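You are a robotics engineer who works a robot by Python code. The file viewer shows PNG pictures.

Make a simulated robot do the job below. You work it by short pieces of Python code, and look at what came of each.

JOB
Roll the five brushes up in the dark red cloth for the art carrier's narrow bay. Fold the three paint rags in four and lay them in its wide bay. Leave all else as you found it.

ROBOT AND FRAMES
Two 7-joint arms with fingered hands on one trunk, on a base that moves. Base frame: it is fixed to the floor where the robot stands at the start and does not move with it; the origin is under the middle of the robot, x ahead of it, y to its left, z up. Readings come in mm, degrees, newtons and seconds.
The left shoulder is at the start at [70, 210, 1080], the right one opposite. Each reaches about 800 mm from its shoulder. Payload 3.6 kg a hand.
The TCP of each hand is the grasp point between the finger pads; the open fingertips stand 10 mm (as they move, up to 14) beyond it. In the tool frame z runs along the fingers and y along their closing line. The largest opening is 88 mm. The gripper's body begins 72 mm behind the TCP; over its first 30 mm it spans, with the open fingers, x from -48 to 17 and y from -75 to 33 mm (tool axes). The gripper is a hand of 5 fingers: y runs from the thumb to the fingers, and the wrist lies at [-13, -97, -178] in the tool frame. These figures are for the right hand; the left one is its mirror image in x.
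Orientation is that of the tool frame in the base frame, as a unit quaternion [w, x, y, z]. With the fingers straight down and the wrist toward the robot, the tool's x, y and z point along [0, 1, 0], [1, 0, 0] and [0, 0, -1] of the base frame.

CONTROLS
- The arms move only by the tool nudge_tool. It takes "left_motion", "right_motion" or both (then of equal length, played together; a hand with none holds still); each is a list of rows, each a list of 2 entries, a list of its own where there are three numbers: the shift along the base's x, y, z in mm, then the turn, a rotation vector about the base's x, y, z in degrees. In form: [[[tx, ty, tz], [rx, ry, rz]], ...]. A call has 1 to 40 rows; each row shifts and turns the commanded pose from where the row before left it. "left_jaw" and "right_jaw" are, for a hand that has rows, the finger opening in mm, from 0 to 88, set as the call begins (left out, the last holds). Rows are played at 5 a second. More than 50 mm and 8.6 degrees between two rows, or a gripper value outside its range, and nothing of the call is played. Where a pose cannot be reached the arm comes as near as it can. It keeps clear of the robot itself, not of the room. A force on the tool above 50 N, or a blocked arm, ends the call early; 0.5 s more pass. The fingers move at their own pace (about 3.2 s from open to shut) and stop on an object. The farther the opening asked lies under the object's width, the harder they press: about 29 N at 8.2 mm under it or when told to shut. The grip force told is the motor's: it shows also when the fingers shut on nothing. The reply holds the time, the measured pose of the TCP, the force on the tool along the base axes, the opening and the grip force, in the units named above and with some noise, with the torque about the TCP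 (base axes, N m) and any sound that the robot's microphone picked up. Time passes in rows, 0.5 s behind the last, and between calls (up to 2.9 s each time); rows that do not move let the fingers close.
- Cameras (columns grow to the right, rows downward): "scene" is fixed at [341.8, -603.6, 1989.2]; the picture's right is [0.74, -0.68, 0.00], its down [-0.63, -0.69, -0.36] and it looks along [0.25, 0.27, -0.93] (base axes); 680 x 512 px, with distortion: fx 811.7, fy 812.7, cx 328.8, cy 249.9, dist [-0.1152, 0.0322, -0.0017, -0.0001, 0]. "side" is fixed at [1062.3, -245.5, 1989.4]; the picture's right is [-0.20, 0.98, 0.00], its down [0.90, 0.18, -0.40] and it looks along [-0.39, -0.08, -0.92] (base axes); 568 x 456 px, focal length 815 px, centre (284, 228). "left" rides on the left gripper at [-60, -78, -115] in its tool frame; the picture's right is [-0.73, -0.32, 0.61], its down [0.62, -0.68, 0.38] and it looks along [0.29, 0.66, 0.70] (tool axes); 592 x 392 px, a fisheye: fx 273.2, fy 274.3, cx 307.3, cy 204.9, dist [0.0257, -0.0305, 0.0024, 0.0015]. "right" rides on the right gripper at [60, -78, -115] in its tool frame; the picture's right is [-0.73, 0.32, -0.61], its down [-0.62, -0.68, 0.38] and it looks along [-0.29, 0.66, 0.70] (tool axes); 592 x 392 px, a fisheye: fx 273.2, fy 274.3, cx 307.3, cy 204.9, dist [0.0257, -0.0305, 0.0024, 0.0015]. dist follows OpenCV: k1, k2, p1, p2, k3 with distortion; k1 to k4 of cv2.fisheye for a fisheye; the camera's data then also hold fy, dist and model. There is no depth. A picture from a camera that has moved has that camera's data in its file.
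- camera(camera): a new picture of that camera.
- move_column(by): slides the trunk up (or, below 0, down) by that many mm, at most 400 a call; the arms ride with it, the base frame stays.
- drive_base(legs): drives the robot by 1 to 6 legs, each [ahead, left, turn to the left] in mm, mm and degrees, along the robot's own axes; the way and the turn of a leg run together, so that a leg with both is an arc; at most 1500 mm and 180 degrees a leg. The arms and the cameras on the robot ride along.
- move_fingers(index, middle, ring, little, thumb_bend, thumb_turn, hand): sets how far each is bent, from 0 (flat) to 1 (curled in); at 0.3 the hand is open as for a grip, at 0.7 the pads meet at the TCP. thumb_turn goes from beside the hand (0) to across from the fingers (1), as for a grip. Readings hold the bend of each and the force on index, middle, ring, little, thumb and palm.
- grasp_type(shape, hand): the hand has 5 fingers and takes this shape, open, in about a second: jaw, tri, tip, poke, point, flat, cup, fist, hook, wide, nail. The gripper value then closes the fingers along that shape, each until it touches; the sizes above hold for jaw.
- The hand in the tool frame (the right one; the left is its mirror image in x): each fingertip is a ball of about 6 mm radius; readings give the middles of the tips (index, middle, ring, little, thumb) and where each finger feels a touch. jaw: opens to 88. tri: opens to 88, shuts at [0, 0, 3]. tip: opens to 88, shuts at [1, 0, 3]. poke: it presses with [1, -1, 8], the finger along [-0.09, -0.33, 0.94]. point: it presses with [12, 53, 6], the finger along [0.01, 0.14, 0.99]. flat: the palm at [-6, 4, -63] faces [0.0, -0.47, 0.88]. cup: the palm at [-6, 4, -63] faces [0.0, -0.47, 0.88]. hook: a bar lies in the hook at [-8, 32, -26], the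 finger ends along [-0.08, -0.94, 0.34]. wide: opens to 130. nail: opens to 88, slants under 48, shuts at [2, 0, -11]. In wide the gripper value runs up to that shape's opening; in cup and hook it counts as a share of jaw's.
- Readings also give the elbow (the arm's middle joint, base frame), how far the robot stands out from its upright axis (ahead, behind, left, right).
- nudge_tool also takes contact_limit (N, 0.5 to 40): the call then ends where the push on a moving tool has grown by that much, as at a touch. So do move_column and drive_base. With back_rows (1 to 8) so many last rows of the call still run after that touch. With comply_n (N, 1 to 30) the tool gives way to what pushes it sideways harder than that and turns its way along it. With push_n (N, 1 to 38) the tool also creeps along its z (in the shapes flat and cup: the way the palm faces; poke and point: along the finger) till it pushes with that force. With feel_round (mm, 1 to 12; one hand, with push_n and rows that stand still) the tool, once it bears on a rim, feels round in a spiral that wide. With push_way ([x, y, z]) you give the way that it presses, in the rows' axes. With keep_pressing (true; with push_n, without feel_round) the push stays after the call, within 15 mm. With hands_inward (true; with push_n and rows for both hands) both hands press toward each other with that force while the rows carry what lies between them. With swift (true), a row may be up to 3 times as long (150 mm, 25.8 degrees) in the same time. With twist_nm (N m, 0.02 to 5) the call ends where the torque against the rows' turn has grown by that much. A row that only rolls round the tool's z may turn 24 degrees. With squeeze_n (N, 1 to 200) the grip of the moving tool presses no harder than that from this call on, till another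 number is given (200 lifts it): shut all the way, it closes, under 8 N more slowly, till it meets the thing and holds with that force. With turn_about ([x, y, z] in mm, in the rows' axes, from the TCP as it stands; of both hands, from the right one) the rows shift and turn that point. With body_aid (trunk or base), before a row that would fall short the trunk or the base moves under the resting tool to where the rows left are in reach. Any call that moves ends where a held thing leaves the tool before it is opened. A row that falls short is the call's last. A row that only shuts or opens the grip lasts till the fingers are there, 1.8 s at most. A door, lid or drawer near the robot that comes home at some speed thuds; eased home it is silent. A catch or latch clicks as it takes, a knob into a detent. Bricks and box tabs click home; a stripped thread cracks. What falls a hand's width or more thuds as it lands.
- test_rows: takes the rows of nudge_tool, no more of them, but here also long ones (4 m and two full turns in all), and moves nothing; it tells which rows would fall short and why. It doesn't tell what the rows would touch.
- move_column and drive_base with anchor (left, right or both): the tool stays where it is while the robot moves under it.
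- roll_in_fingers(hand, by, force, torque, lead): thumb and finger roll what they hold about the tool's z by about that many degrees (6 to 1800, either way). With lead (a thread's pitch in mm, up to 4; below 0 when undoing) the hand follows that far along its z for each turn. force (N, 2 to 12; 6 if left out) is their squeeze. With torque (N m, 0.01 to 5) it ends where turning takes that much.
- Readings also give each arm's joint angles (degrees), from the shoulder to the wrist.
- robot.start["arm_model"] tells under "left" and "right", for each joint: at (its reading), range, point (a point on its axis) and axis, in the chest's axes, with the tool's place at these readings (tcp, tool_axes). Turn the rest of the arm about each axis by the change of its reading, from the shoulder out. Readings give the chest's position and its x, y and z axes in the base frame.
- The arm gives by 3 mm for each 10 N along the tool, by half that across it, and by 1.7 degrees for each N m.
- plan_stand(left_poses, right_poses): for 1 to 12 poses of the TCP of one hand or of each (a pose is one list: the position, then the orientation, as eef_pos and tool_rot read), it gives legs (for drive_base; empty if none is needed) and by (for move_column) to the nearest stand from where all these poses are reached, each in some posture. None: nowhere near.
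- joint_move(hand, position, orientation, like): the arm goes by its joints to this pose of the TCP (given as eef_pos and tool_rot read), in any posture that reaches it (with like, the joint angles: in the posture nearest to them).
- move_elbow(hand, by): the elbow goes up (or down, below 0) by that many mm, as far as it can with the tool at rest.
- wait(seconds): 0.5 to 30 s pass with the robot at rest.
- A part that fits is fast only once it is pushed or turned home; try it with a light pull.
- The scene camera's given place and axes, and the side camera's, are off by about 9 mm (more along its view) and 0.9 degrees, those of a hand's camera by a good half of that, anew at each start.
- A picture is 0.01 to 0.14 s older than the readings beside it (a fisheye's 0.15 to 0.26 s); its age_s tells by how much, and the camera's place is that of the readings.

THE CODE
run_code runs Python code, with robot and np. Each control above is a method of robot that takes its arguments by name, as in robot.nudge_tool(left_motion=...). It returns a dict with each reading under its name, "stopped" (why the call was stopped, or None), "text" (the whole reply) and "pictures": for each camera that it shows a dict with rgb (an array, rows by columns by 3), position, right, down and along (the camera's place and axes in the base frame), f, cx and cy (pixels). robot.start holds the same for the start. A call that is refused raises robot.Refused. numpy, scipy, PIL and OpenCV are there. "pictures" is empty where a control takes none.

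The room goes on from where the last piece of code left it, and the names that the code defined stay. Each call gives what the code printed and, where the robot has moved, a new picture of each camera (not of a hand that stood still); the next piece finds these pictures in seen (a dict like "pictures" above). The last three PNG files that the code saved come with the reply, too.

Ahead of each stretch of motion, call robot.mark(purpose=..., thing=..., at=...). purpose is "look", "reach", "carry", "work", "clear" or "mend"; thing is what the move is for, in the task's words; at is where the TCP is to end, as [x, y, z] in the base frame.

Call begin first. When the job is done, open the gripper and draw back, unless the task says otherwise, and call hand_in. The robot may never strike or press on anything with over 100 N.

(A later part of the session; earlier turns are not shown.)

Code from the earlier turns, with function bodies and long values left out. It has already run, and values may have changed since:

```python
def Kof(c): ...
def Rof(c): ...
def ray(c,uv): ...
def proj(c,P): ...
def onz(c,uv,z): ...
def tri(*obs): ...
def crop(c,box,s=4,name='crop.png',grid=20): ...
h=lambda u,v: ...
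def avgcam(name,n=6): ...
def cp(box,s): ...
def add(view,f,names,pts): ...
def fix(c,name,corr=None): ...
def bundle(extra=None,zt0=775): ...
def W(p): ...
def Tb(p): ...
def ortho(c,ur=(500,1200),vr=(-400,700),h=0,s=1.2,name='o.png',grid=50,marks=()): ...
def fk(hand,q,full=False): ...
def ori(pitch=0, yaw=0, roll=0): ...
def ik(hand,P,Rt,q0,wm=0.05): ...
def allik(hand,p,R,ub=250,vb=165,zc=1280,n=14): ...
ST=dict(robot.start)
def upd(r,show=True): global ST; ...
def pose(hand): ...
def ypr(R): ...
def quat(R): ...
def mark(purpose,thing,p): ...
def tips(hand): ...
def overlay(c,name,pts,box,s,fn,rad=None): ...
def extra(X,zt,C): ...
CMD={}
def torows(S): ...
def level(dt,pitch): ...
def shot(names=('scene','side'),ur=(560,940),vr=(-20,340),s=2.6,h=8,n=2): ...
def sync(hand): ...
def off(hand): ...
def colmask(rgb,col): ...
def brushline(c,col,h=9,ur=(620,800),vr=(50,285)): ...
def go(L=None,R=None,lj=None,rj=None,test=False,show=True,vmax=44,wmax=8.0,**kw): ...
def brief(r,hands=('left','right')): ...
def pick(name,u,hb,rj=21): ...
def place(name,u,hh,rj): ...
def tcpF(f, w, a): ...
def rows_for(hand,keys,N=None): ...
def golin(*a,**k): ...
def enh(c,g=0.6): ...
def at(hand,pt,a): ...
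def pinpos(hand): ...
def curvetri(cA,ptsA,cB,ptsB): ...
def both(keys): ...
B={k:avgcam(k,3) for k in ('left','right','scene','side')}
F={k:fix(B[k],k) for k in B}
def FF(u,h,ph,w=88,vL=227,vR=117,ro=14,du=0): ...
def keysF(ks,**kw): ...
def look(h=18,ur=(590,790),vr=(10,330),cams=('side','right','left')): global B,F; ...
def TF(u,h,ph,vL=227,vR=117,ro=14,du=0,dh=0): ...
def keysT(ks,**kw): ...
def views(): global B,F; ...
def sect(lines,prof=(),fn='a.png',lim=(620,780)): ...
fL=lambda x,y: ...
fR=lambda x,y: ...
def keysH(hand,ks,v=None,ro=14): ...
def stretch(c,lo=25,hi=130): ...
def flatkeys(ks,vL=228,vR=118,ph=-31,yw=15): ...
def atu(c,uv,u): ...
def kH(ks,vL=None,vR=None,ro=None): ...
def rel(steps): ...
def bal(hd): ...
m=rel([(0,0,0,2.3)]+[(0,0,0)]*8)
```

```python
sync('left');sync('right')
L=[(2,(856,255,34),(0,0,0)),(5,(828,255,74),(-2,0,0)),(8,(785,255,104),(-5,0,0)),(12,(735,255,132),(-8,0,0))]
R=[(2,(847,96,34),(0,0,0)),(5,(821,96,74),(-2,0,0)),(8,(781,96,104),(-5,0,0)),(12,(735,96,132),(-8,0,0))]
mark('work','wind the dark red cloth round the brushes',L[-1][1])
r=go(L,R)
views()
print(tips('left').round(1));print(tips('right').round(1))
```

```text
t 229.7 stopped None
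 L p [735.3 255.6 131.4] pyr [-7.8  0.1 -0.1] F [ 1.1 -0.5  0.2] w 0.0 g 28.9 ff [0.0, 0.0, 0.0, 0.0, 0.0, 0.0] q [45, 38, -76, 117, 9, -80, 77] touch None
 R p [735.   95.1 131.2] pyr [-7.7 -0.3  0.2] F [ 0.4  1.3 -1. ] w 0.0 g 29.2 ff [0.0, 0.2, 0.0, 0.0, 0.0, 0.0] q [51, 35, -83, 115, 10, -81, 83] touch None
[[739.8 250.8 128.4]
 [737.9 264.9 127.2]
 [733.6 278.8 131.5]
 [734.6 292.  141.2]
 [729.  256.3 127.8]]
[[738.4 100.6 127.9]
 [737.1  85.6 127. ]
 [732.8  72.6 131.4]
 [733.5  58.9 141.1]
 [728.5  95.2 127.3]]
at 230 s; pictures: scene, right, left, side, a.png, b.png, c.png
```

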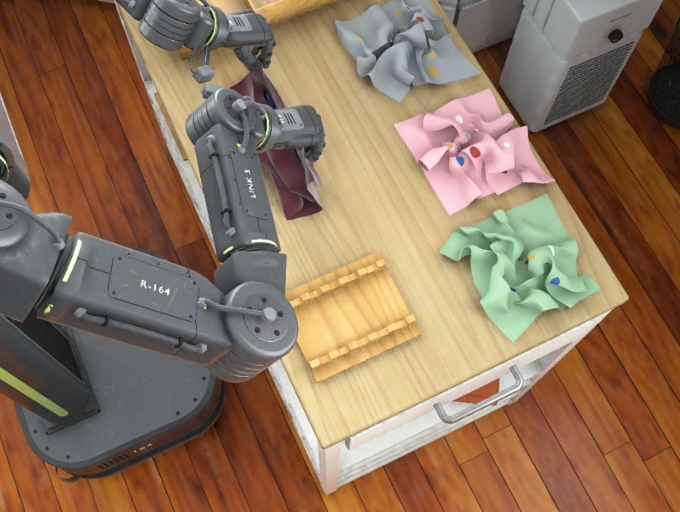

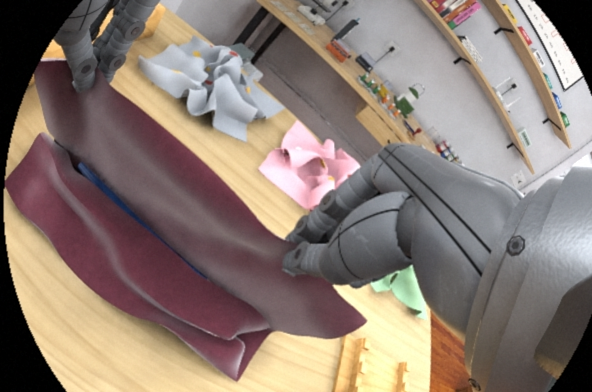

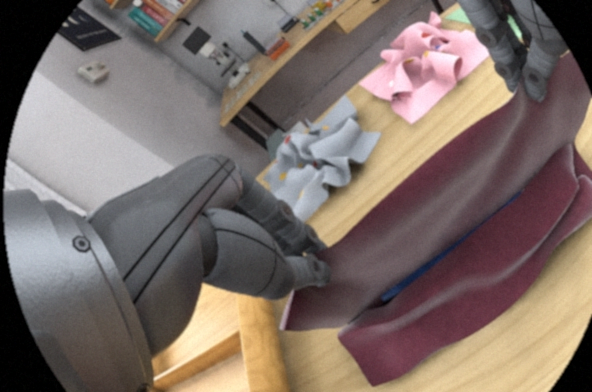

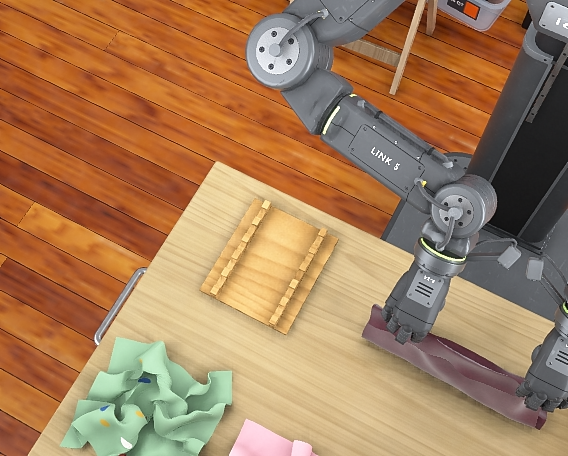

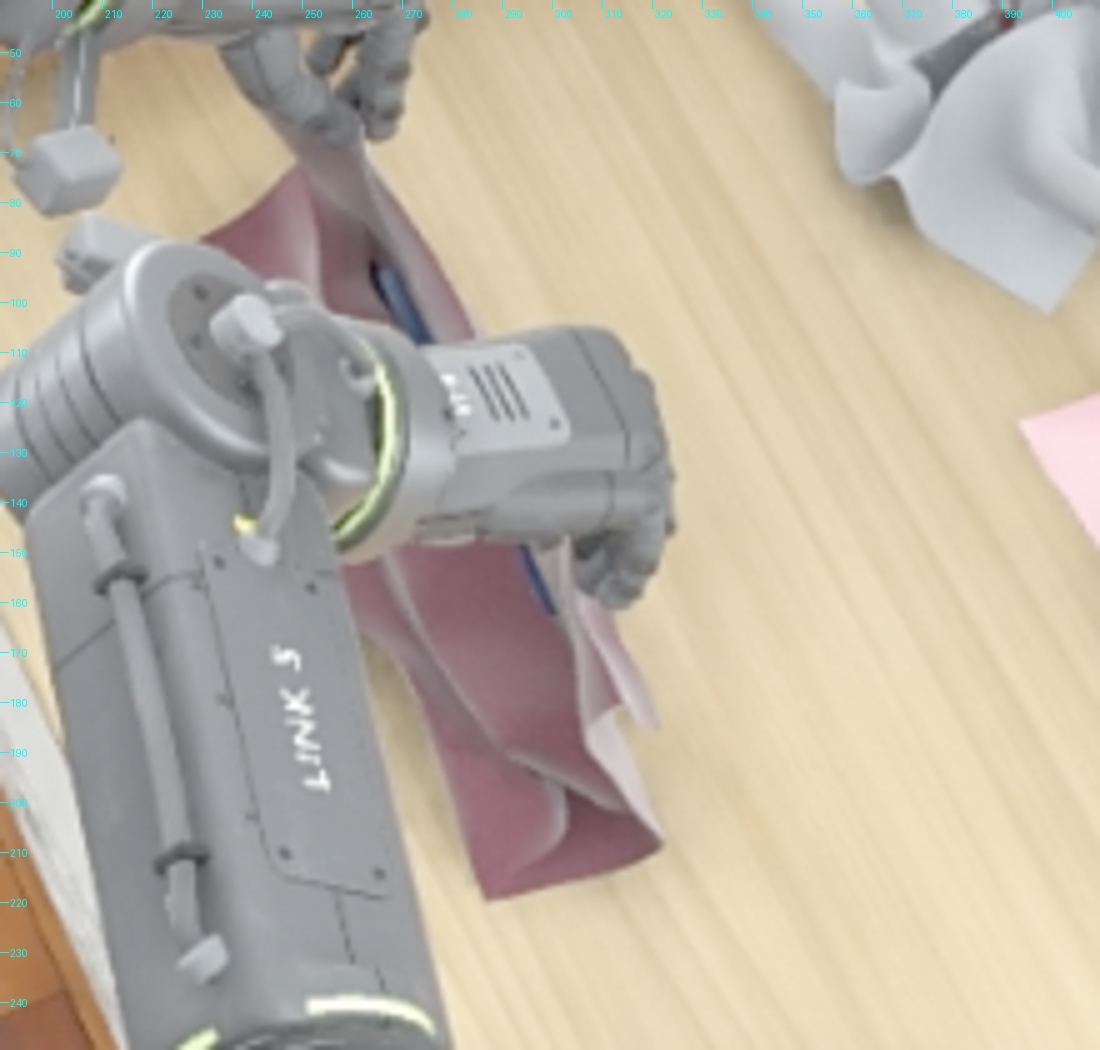

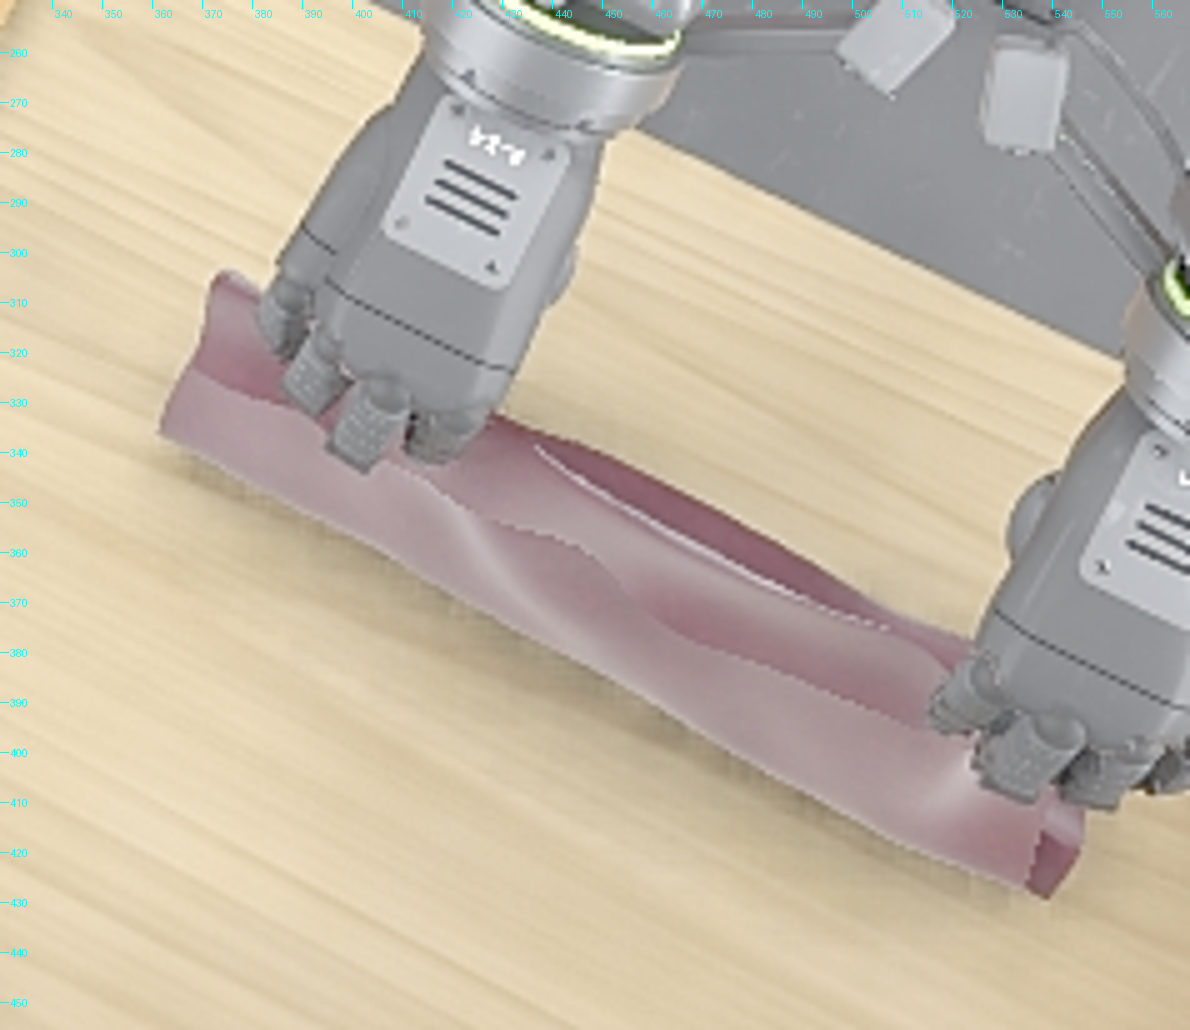

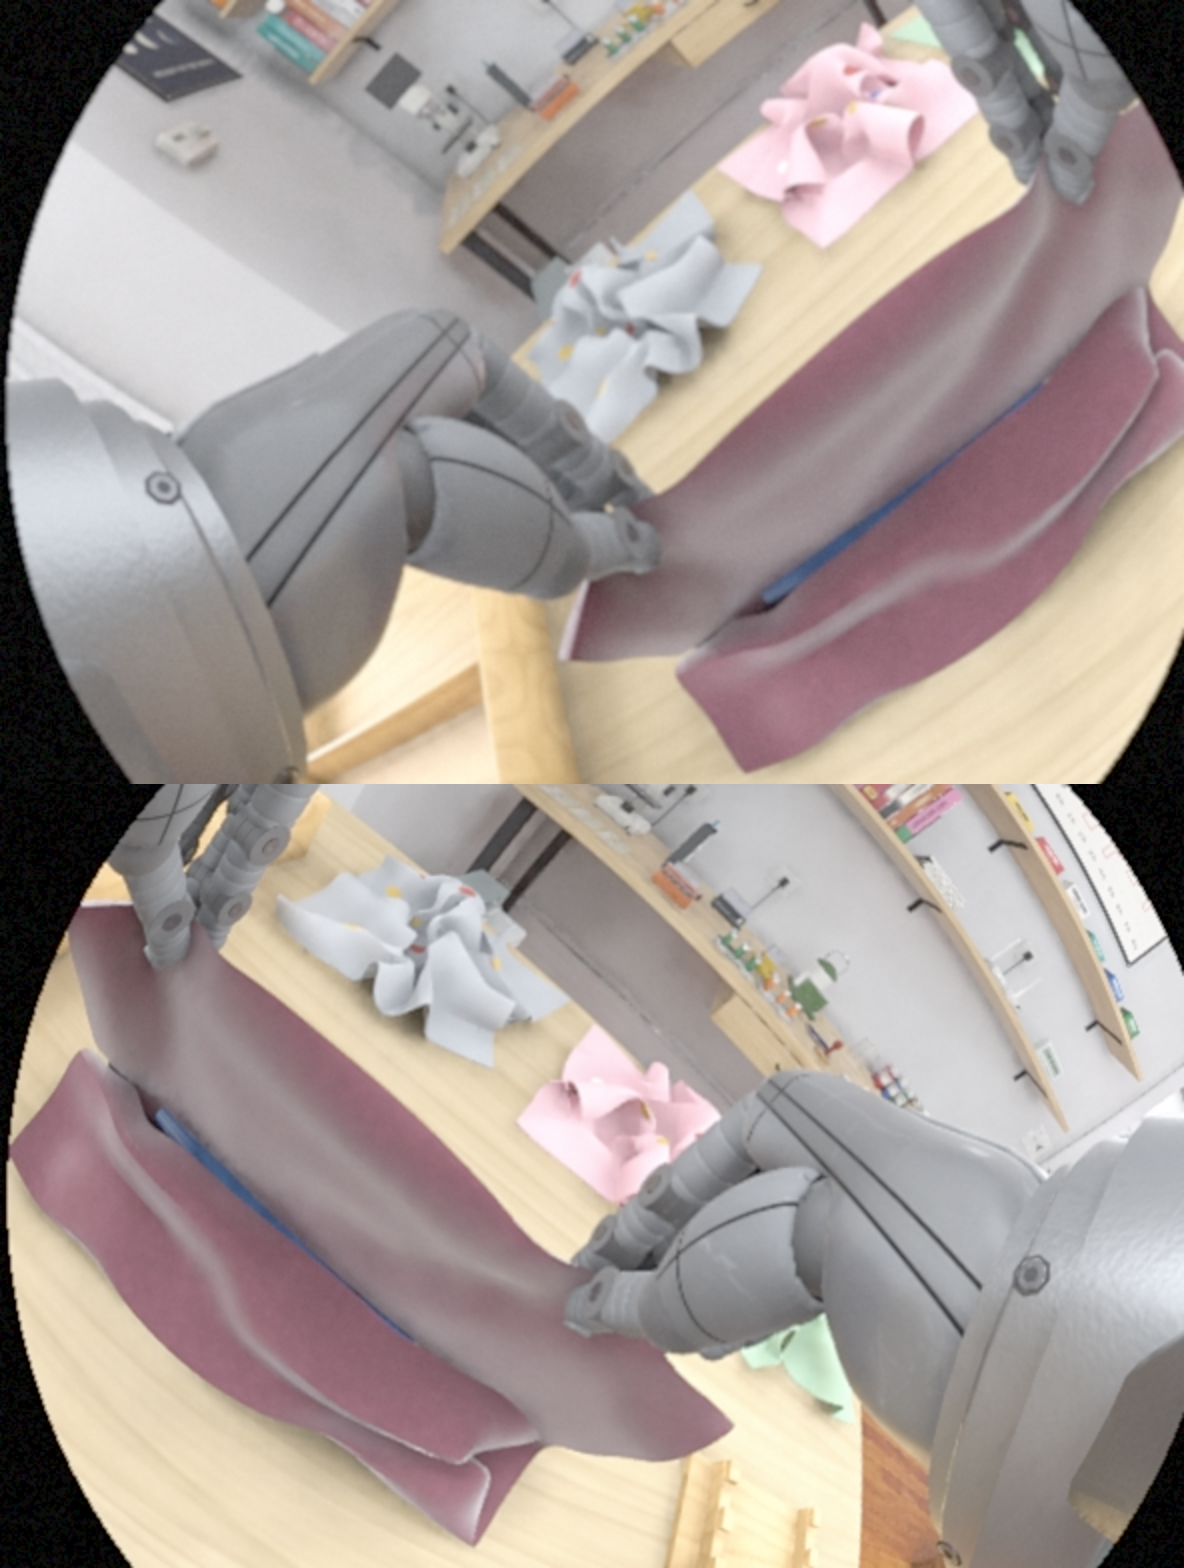

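```python
crop(enh(B['right'],.5),(0,100,300,392),4,'b.png'); crop(enh(B['left'],.5),(310,130,592,392),4,'c.png')
lines=[('scene',[(270,100)]),('scene',[(297,156)]),('right',[(100,184)]),('right',[(190,266)]),('left',[(400,287)]),('left',[(500,208)]),
 ('right',[(122,256)]),('left',[(470,287)]),('right',[(100,296)]),('left',[(490,322)]),('side',[(455,389)]),('side',[(470,351)])]
sect(lines,lim=(650,790),fn='a.png')
```

```text
at 230 s; pictures: b.png, c.png, a.png
```

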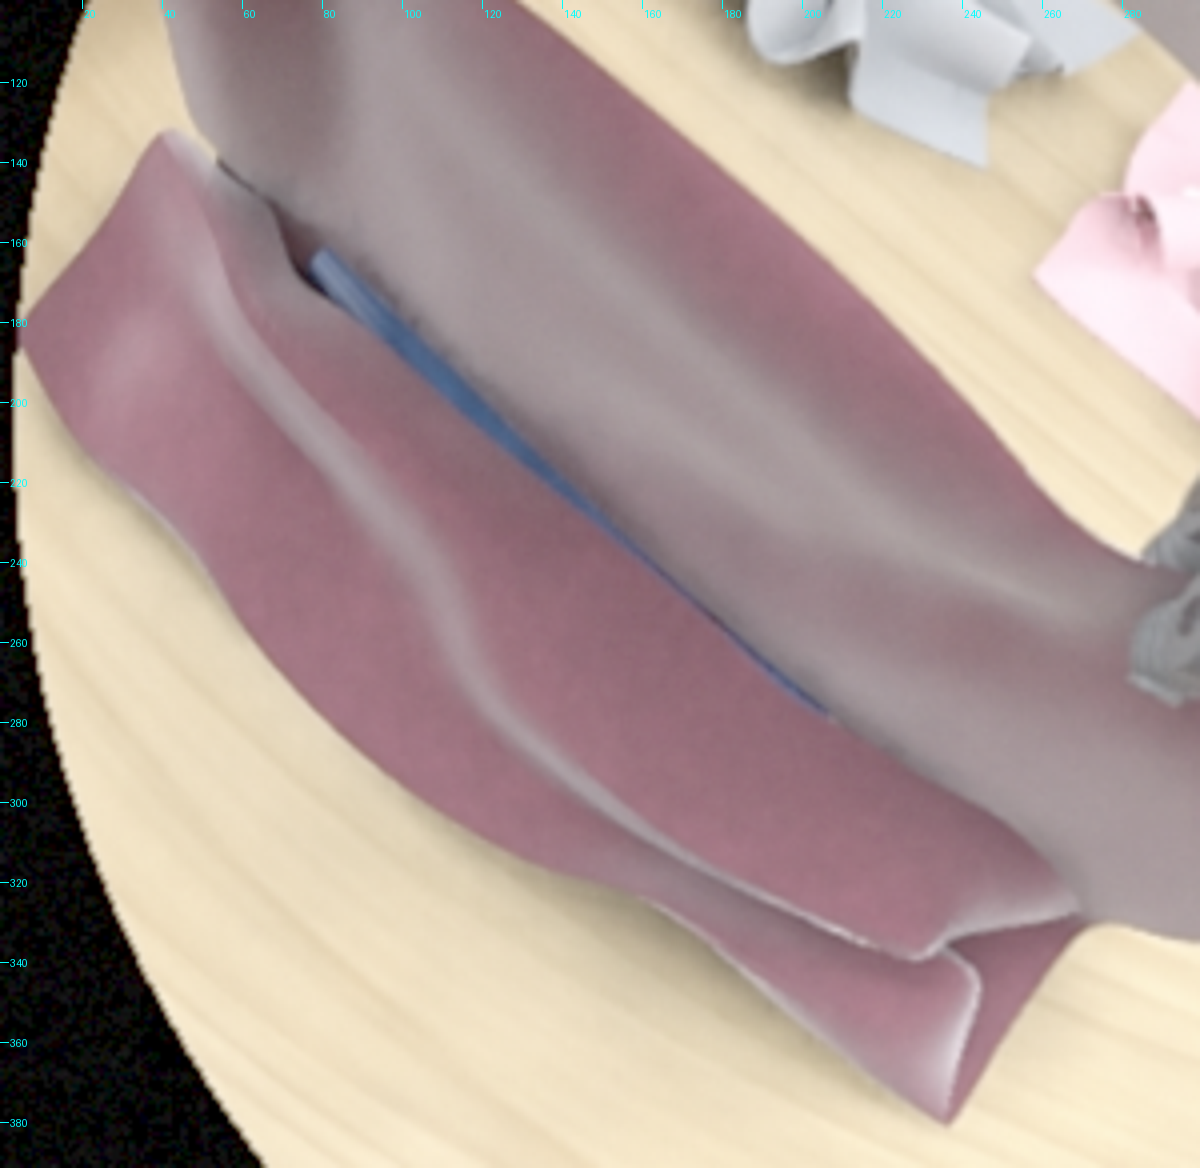

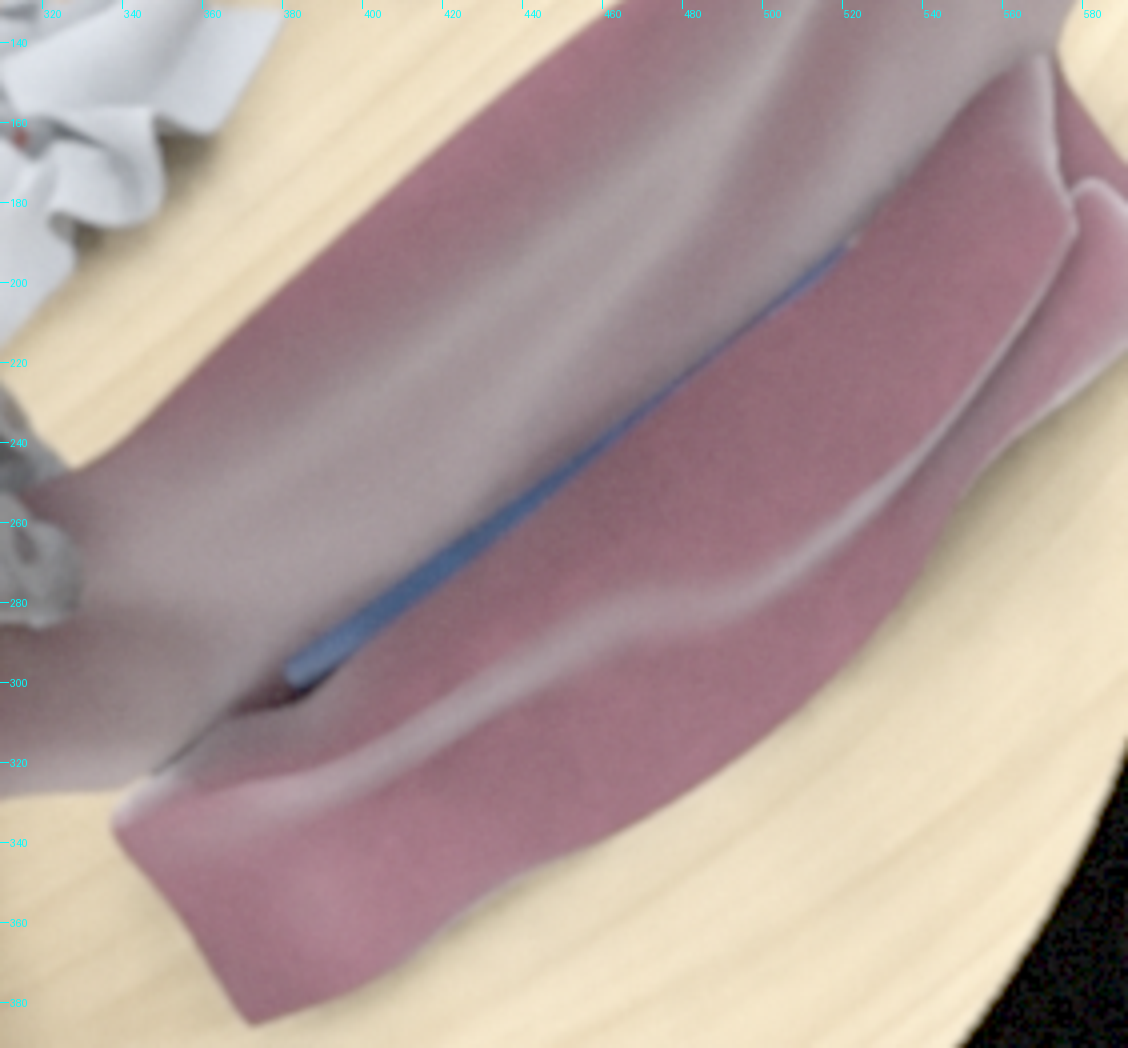

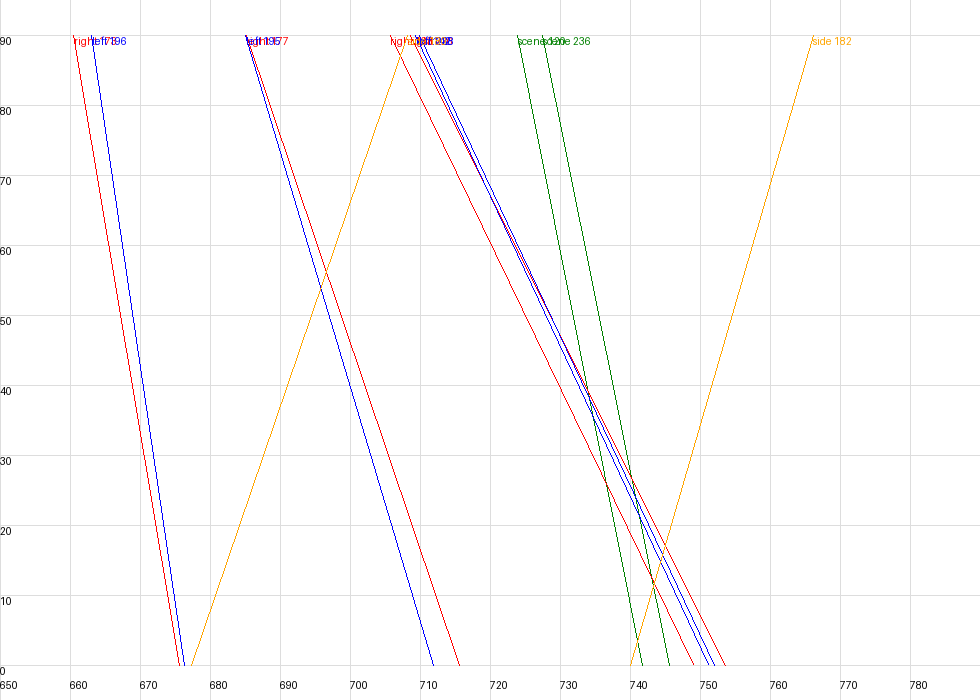

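```python
VL,VR,RO=255,96,0
L,R=kH([(3,708,141,-10),(6,676,136,-13)])
mark('work','wind the dark red cloth round the brushes',L[-1][1])
r=go(L,R)
views()
```

```text
t 231.7 stopped None
 L p [676.2 256.2 136. ] pyr [-12.9  -0.1  -0.1] F [ 0.4 -0.8  0.3] w 0.0 g 29.1 ff [0.0, 0.0, 0.0, 0.1, 0.0, 0.0] q [96, 21, -142, 128, 14, -81, 137] touch None
 R p [676.   95.3 134.6] pyr [-12.9  -0.4   0.3] F [ 0.6  1.4 -0.5] w 0.0 g 29.1 ff [0.0, 0.0, 0.0, 0.0, 0.1, 0.1] q [97, 13, -143, 126, 19, -81, 142] touch None
at 232 s; pictures: scene, right, left, side, a.png, b.png, c.png
```

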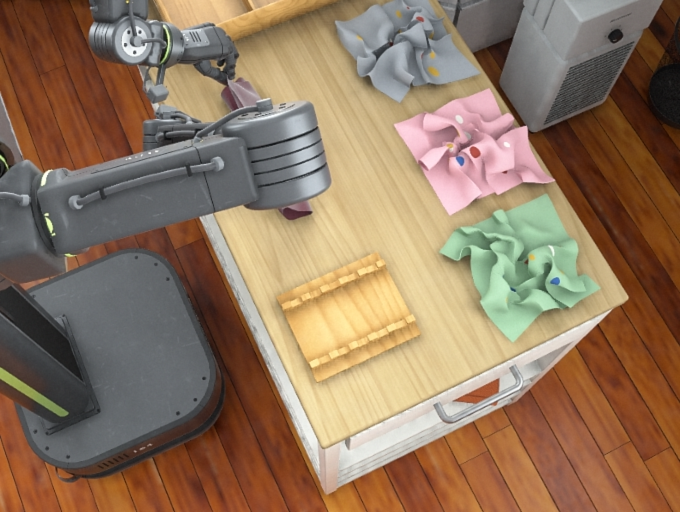

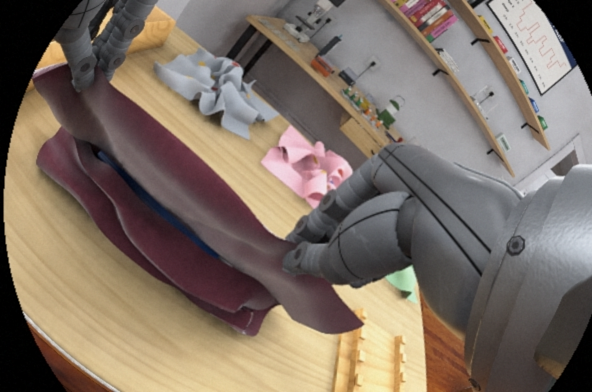

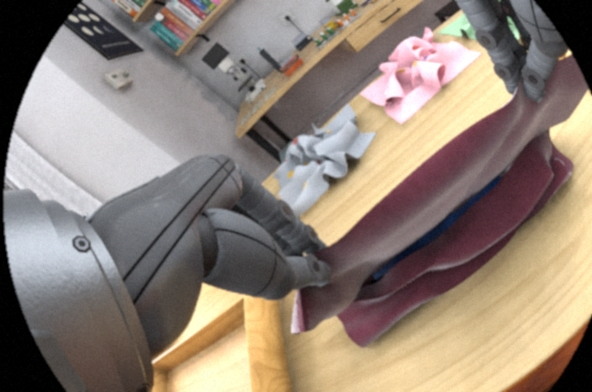

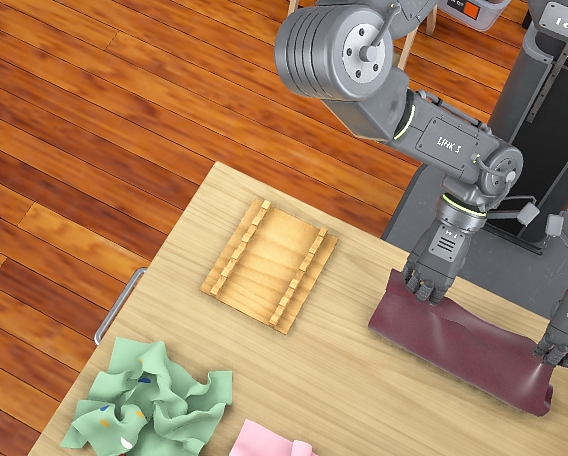

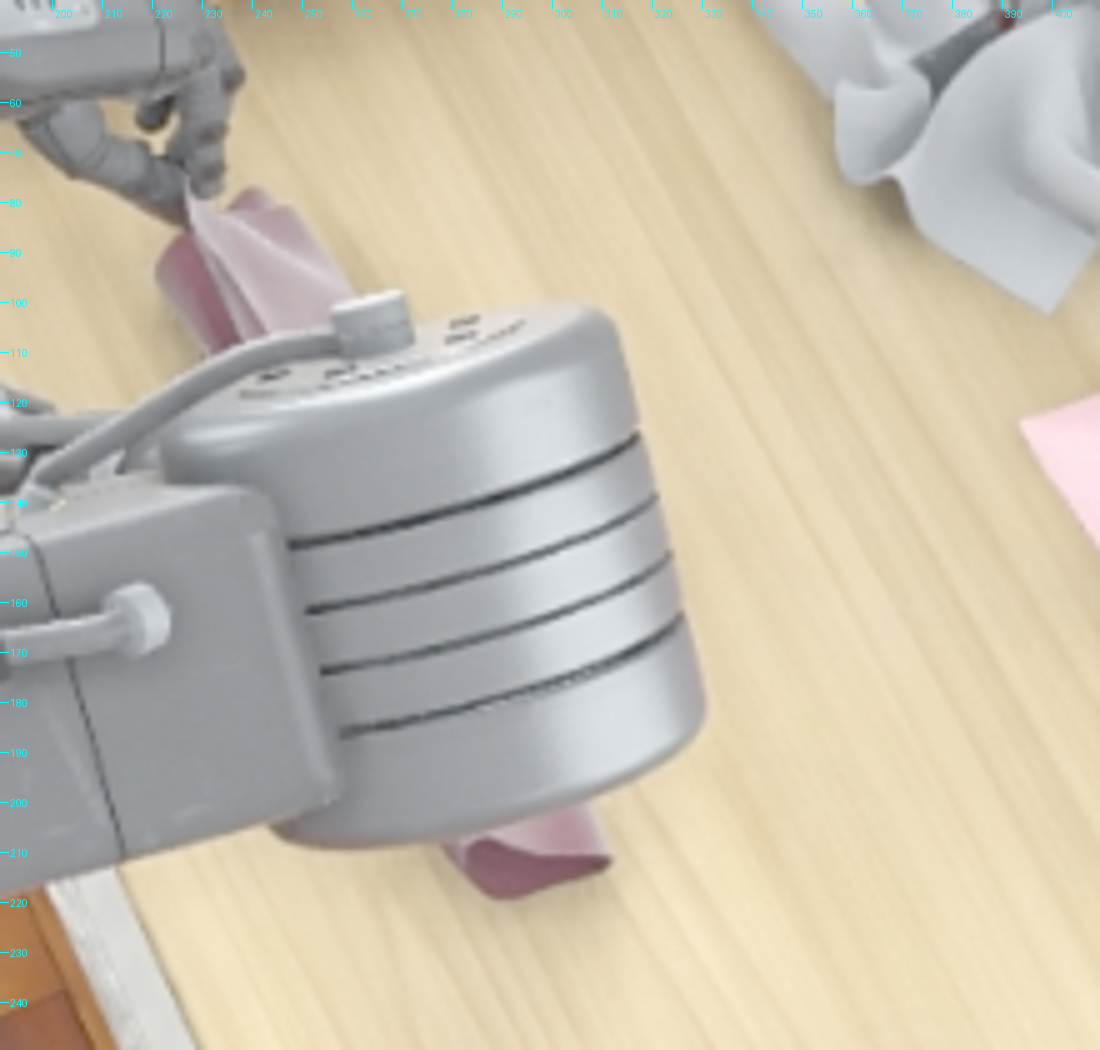

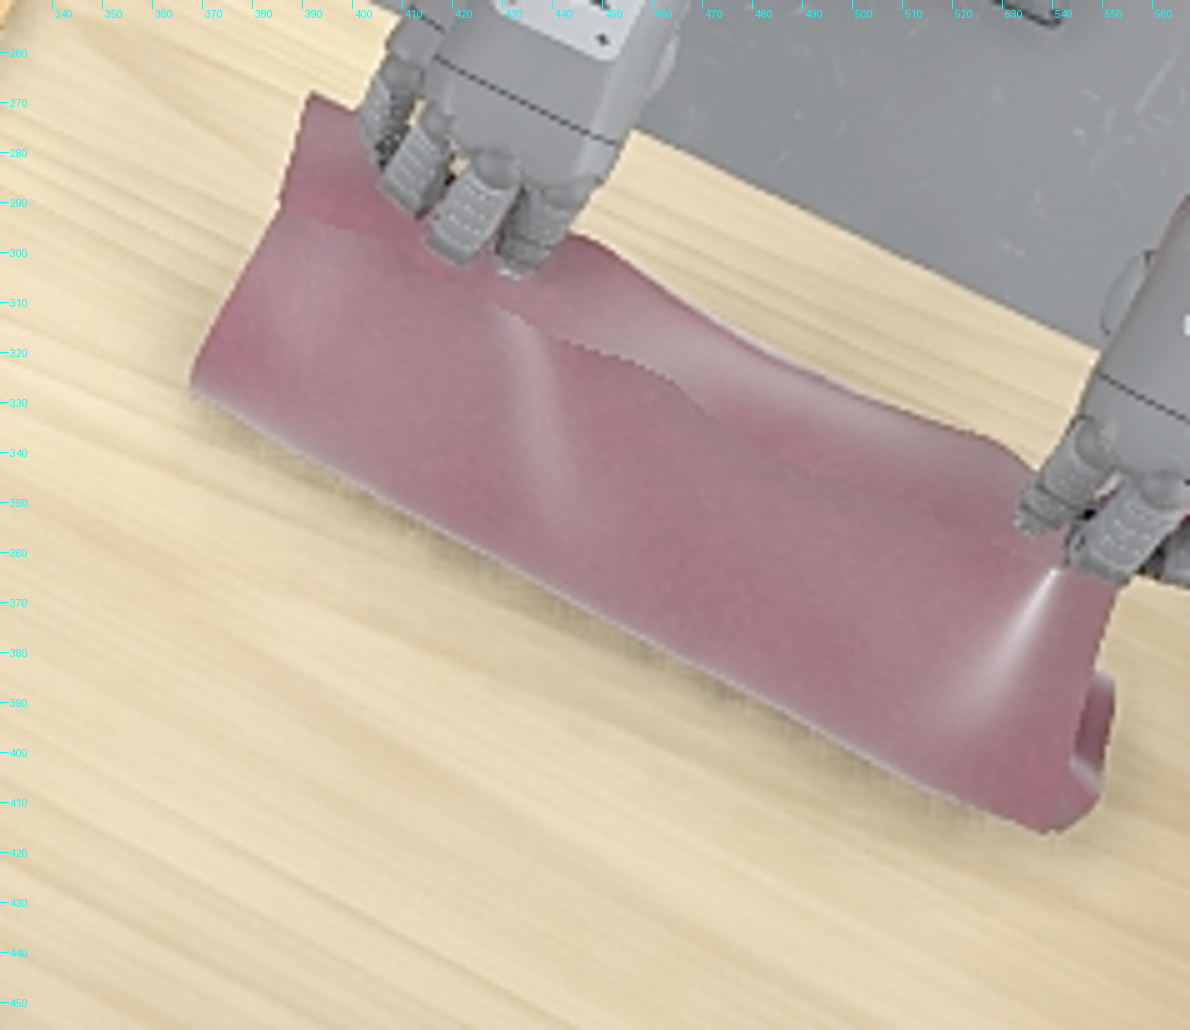

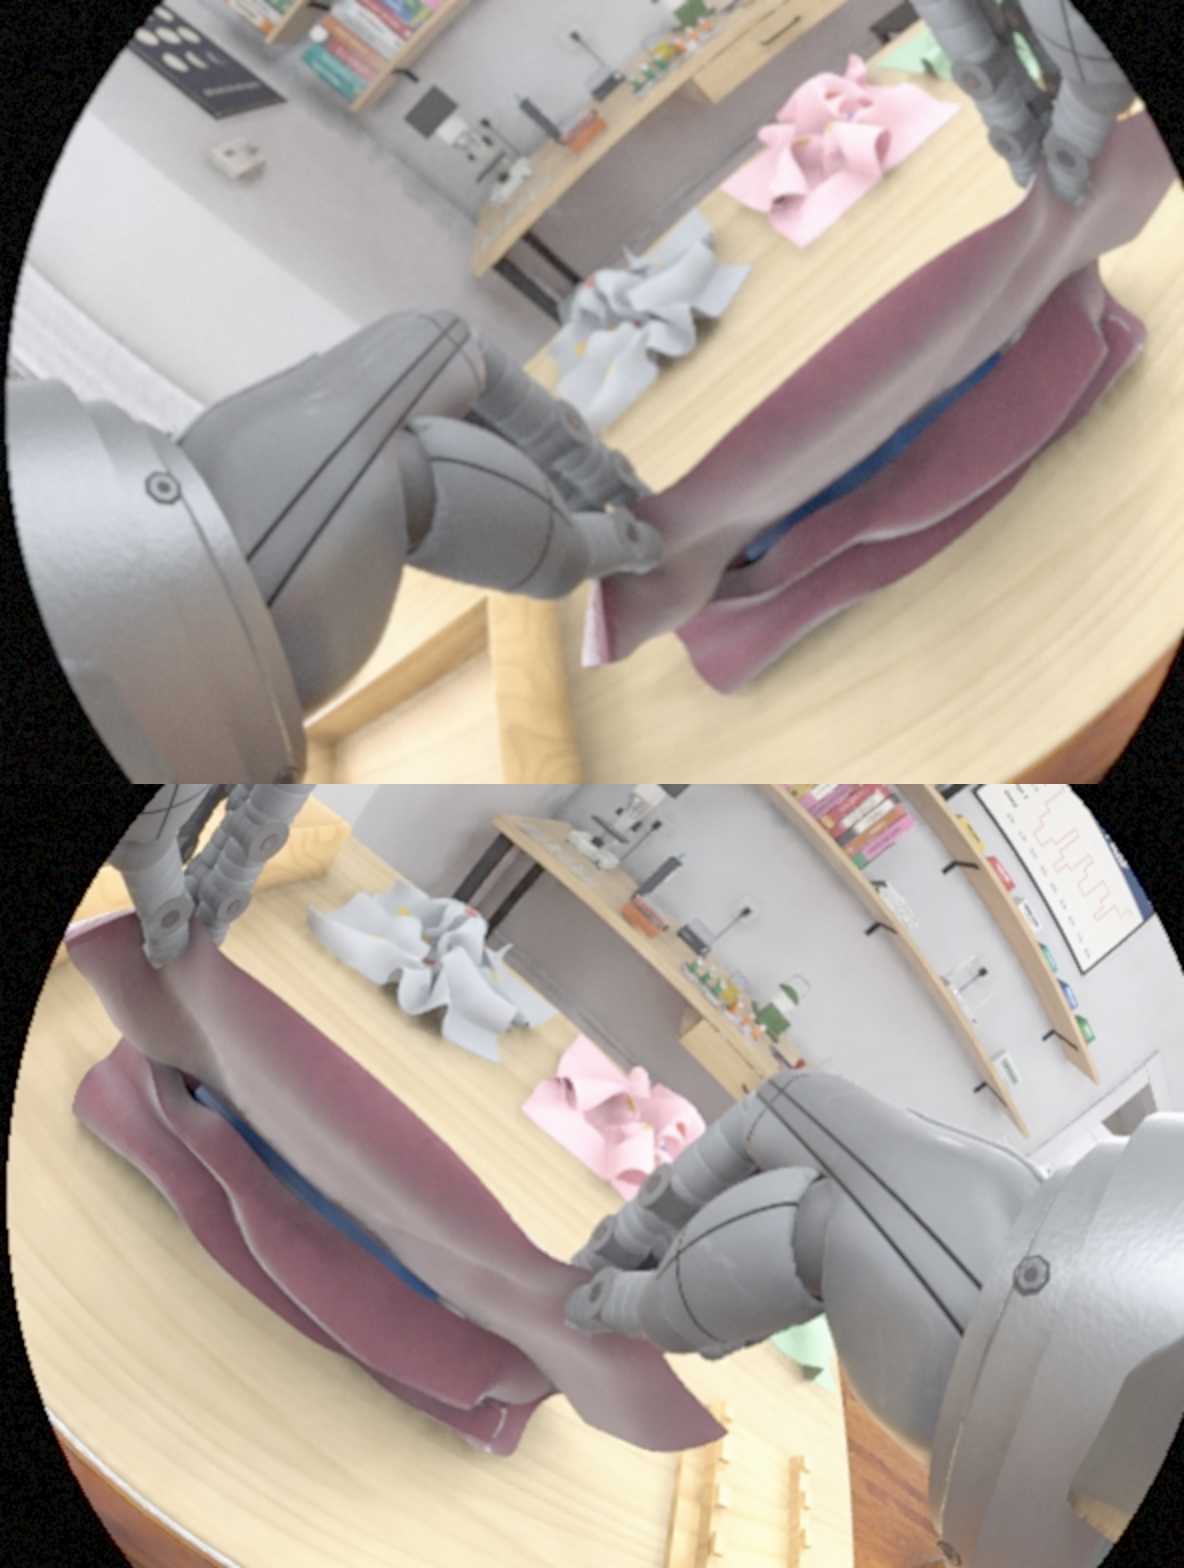

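```python
Bx={k:avgcam(k,10) for k in ('left','right')}
crop(enh(Bx['right'],.42),(20,110,300,350),5,'b.png'); crop(enh(Bx['left'],.42),(320,120,592,360),5,'c.png')
lines=[('right',[(130,191)]),('right',[(190,237)]),('left',[(420,247)]),('left',[(470,201)]),
 ('right',[(122,226)]),('left',[(440,269)]),('right',[(135,256)]),('left',[(455,292)]),('side',[(455,372)]),('scene',[(225,100)]),('scene',[(250,86)]),('scene',[(311,211)])]
sect(lines,lim=(630,770),fn='a.png')
p,e=tri((F['right'],[(99,154)]),(F['left'],[(375,278)])); print(Tb(p),e)
p,e=tri((F['right'],[(219,256)]),(F['left'],[(501,177)])); print(Tb(p),e)
```

```text
[725.7 264.3  17.3] [0.3, 0.3]
[719.7 112.8  24. ] [0.7, 0.7]
at 232 s; pictures: b.png, c.png, a.png
```

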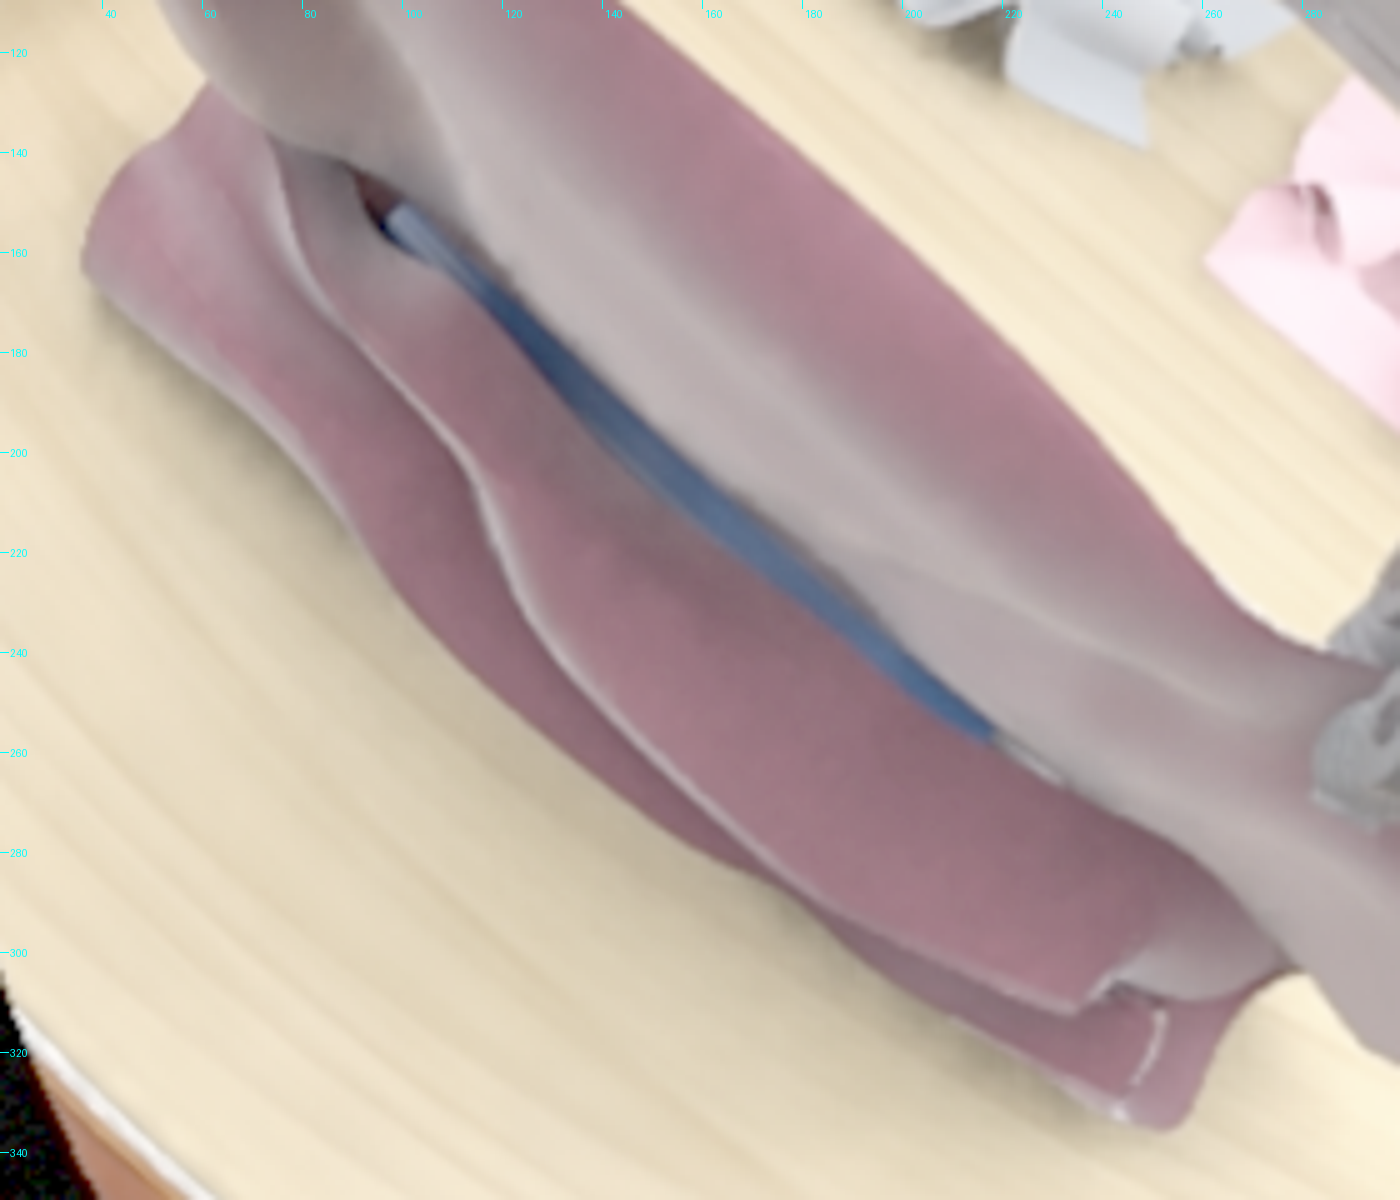

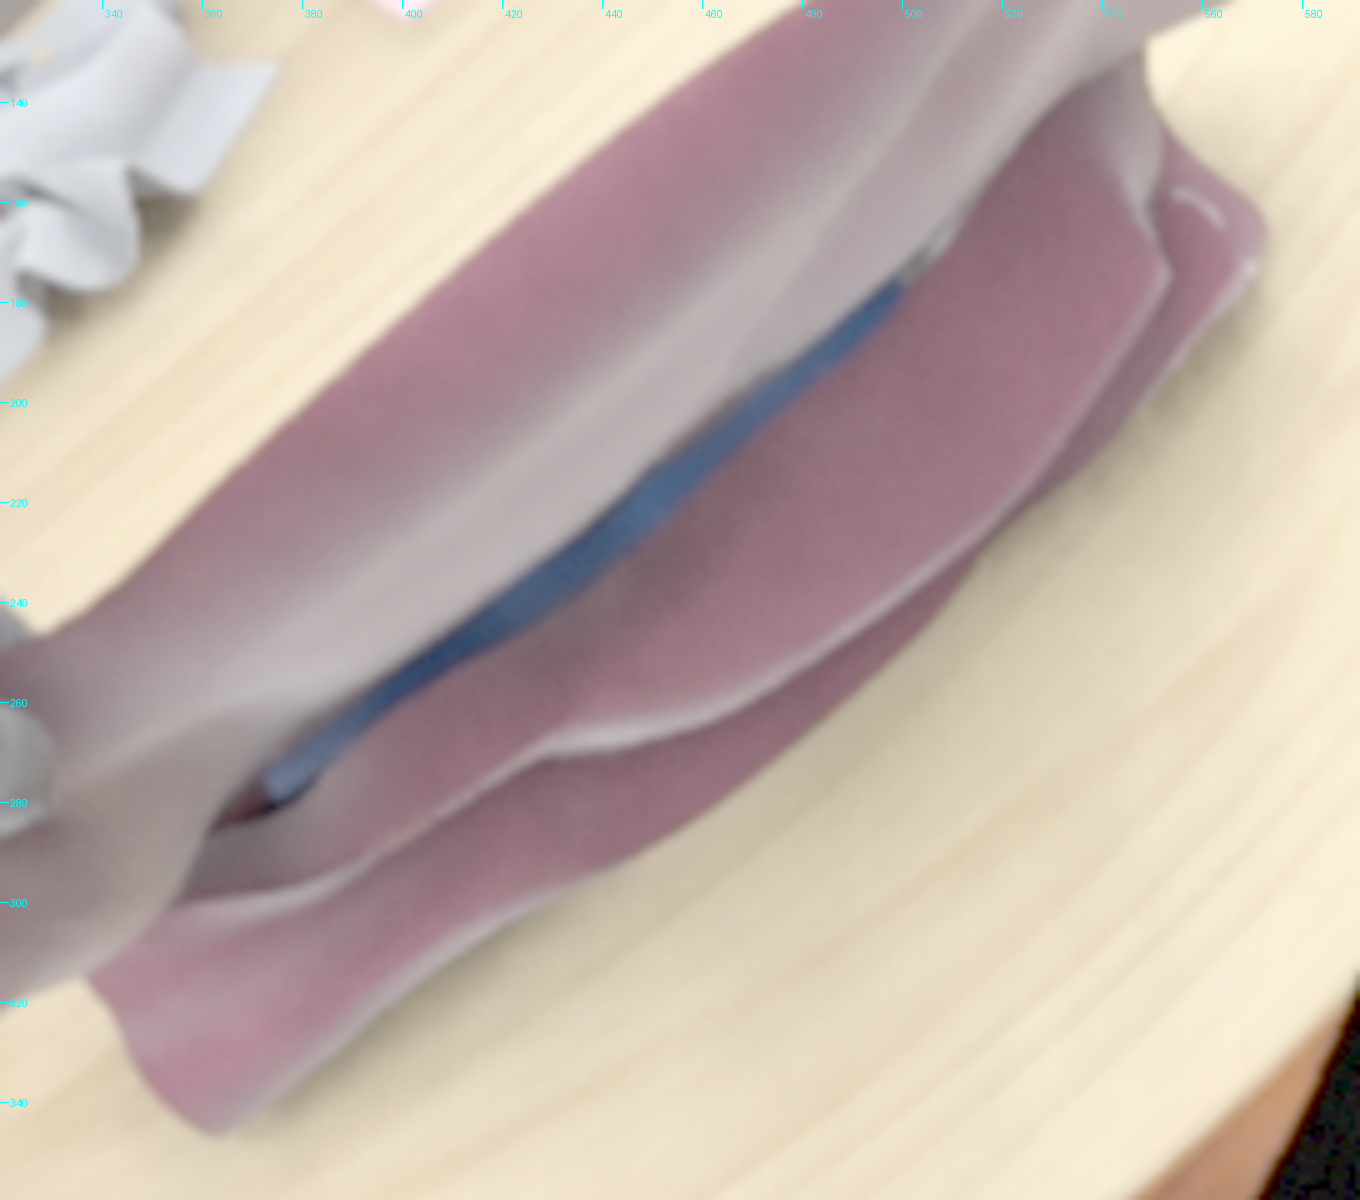

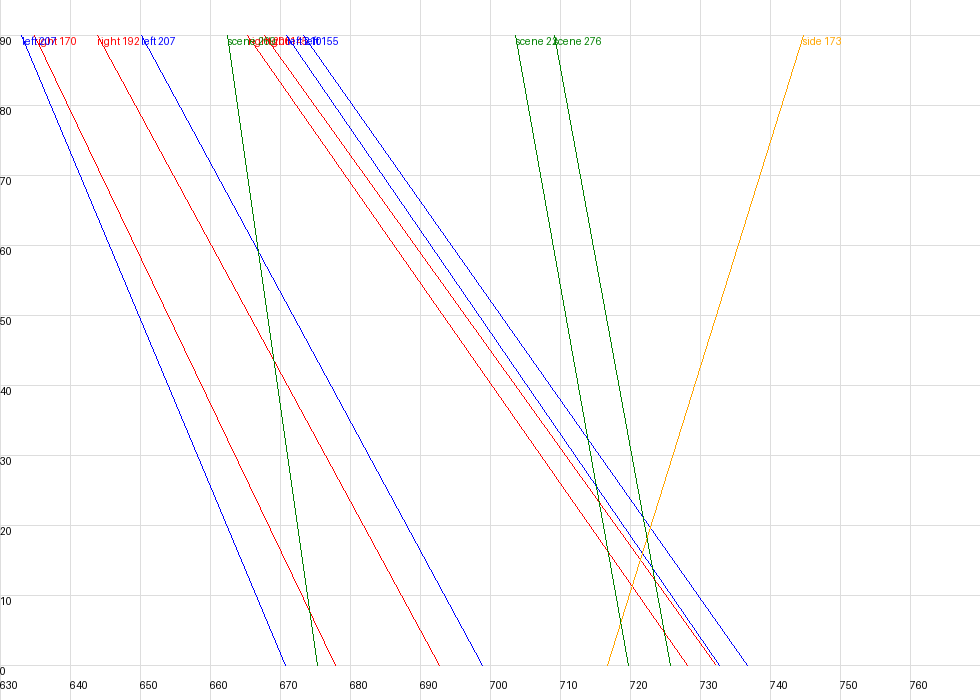

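```python
L,R=kH([(3,690,155,-22),(6,700,172,-30)])
r=go(L,R,test=True)
print(ST['left_elbow'],ST['right_elbow'])
am=robot.start['arm_model']['left']
print([j['range'] for j in am['joints']] if 'joints' in am else am)
```

```text
6 left hand would fall short: row 2, 3, 4, 5 (row 2: joint 3, 6 at its end (1 is at the shoulder); short by 8.0 mm and 3.0 degrees; another posture of the arm reaches the last pose; with body_aid the robot looks for a place from which the rows are in reach)
right hand would fall short: row 2, 3, 4, 5 (row 2: joint 3, 6 at its end (1 is at the shoulder); short by 7.0 mm and 3.0 degrees; another posture of the arm reaches the last pose; with body_aid the robot looks for a place from which the rows are in reach)
left fingertips at the last pose, as now bent (base frame): [[748.0, 30.0, 967.0], [751.0, 43.0, 966.0], [750.0, 58.0, 967.0], [751.0, 72.0, 977.0], [740.0, 37.0, 962.0]]
right fingertips at the last pose, as now bent (base frame): [[703.0, -113.0, 965.0], [696.0, -127.0, 964.0], [688.0, -139.0, 965.0], [681.0, -150.0, 975.0], [692.0, -116.0, 960.0]]
[726.0, 262.0, 1288.0] [565.0, -281.0, 1295.0]
{'at': [134.07, 8.03, -111.73, 119.31, 86.01, -68.52, 110.79], 'range': [[-66.0, 170.0], [-23.0, 147.0], [-147.0, 147.0], [2.0, 144.0], [-164.0, 164.0], [-81.0, 81.0], [-172.0, 172.0]], 'point': [[68.4, 144.2, 0.0], [68.4, 212.1, -0.1], [133.8, 225.0, 63.3], [296.6, 228.5, 206.3], [315.8, 137.8, 175.8], [307.5, -34.8, 79.0], [340.6, -34.8, 35.0]], 'axis': [[0.0, -1.0, 0.0017], [-0.6966, 0.0012, 0.7175], [-0.7105, -0.1408, -0.6895], [0.61, 0.3655, -0.7031], [0.0417, 0.8713, 0.4891], [-0.747, 0.3522, -0.5638], [-0.6021, 0.0009, 0.7984]], 'slides': [False, False, False, False, False, False, False], 'tcp': [404.5, -47.7, -98.8], 'tool_axes': [[-0.0018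, 1.0, -0.0025], [1.0, 0.0018, 0.0004], [0.0004, -0.0025, -1.0]]}
at 232 s; pictures: scene, side
```

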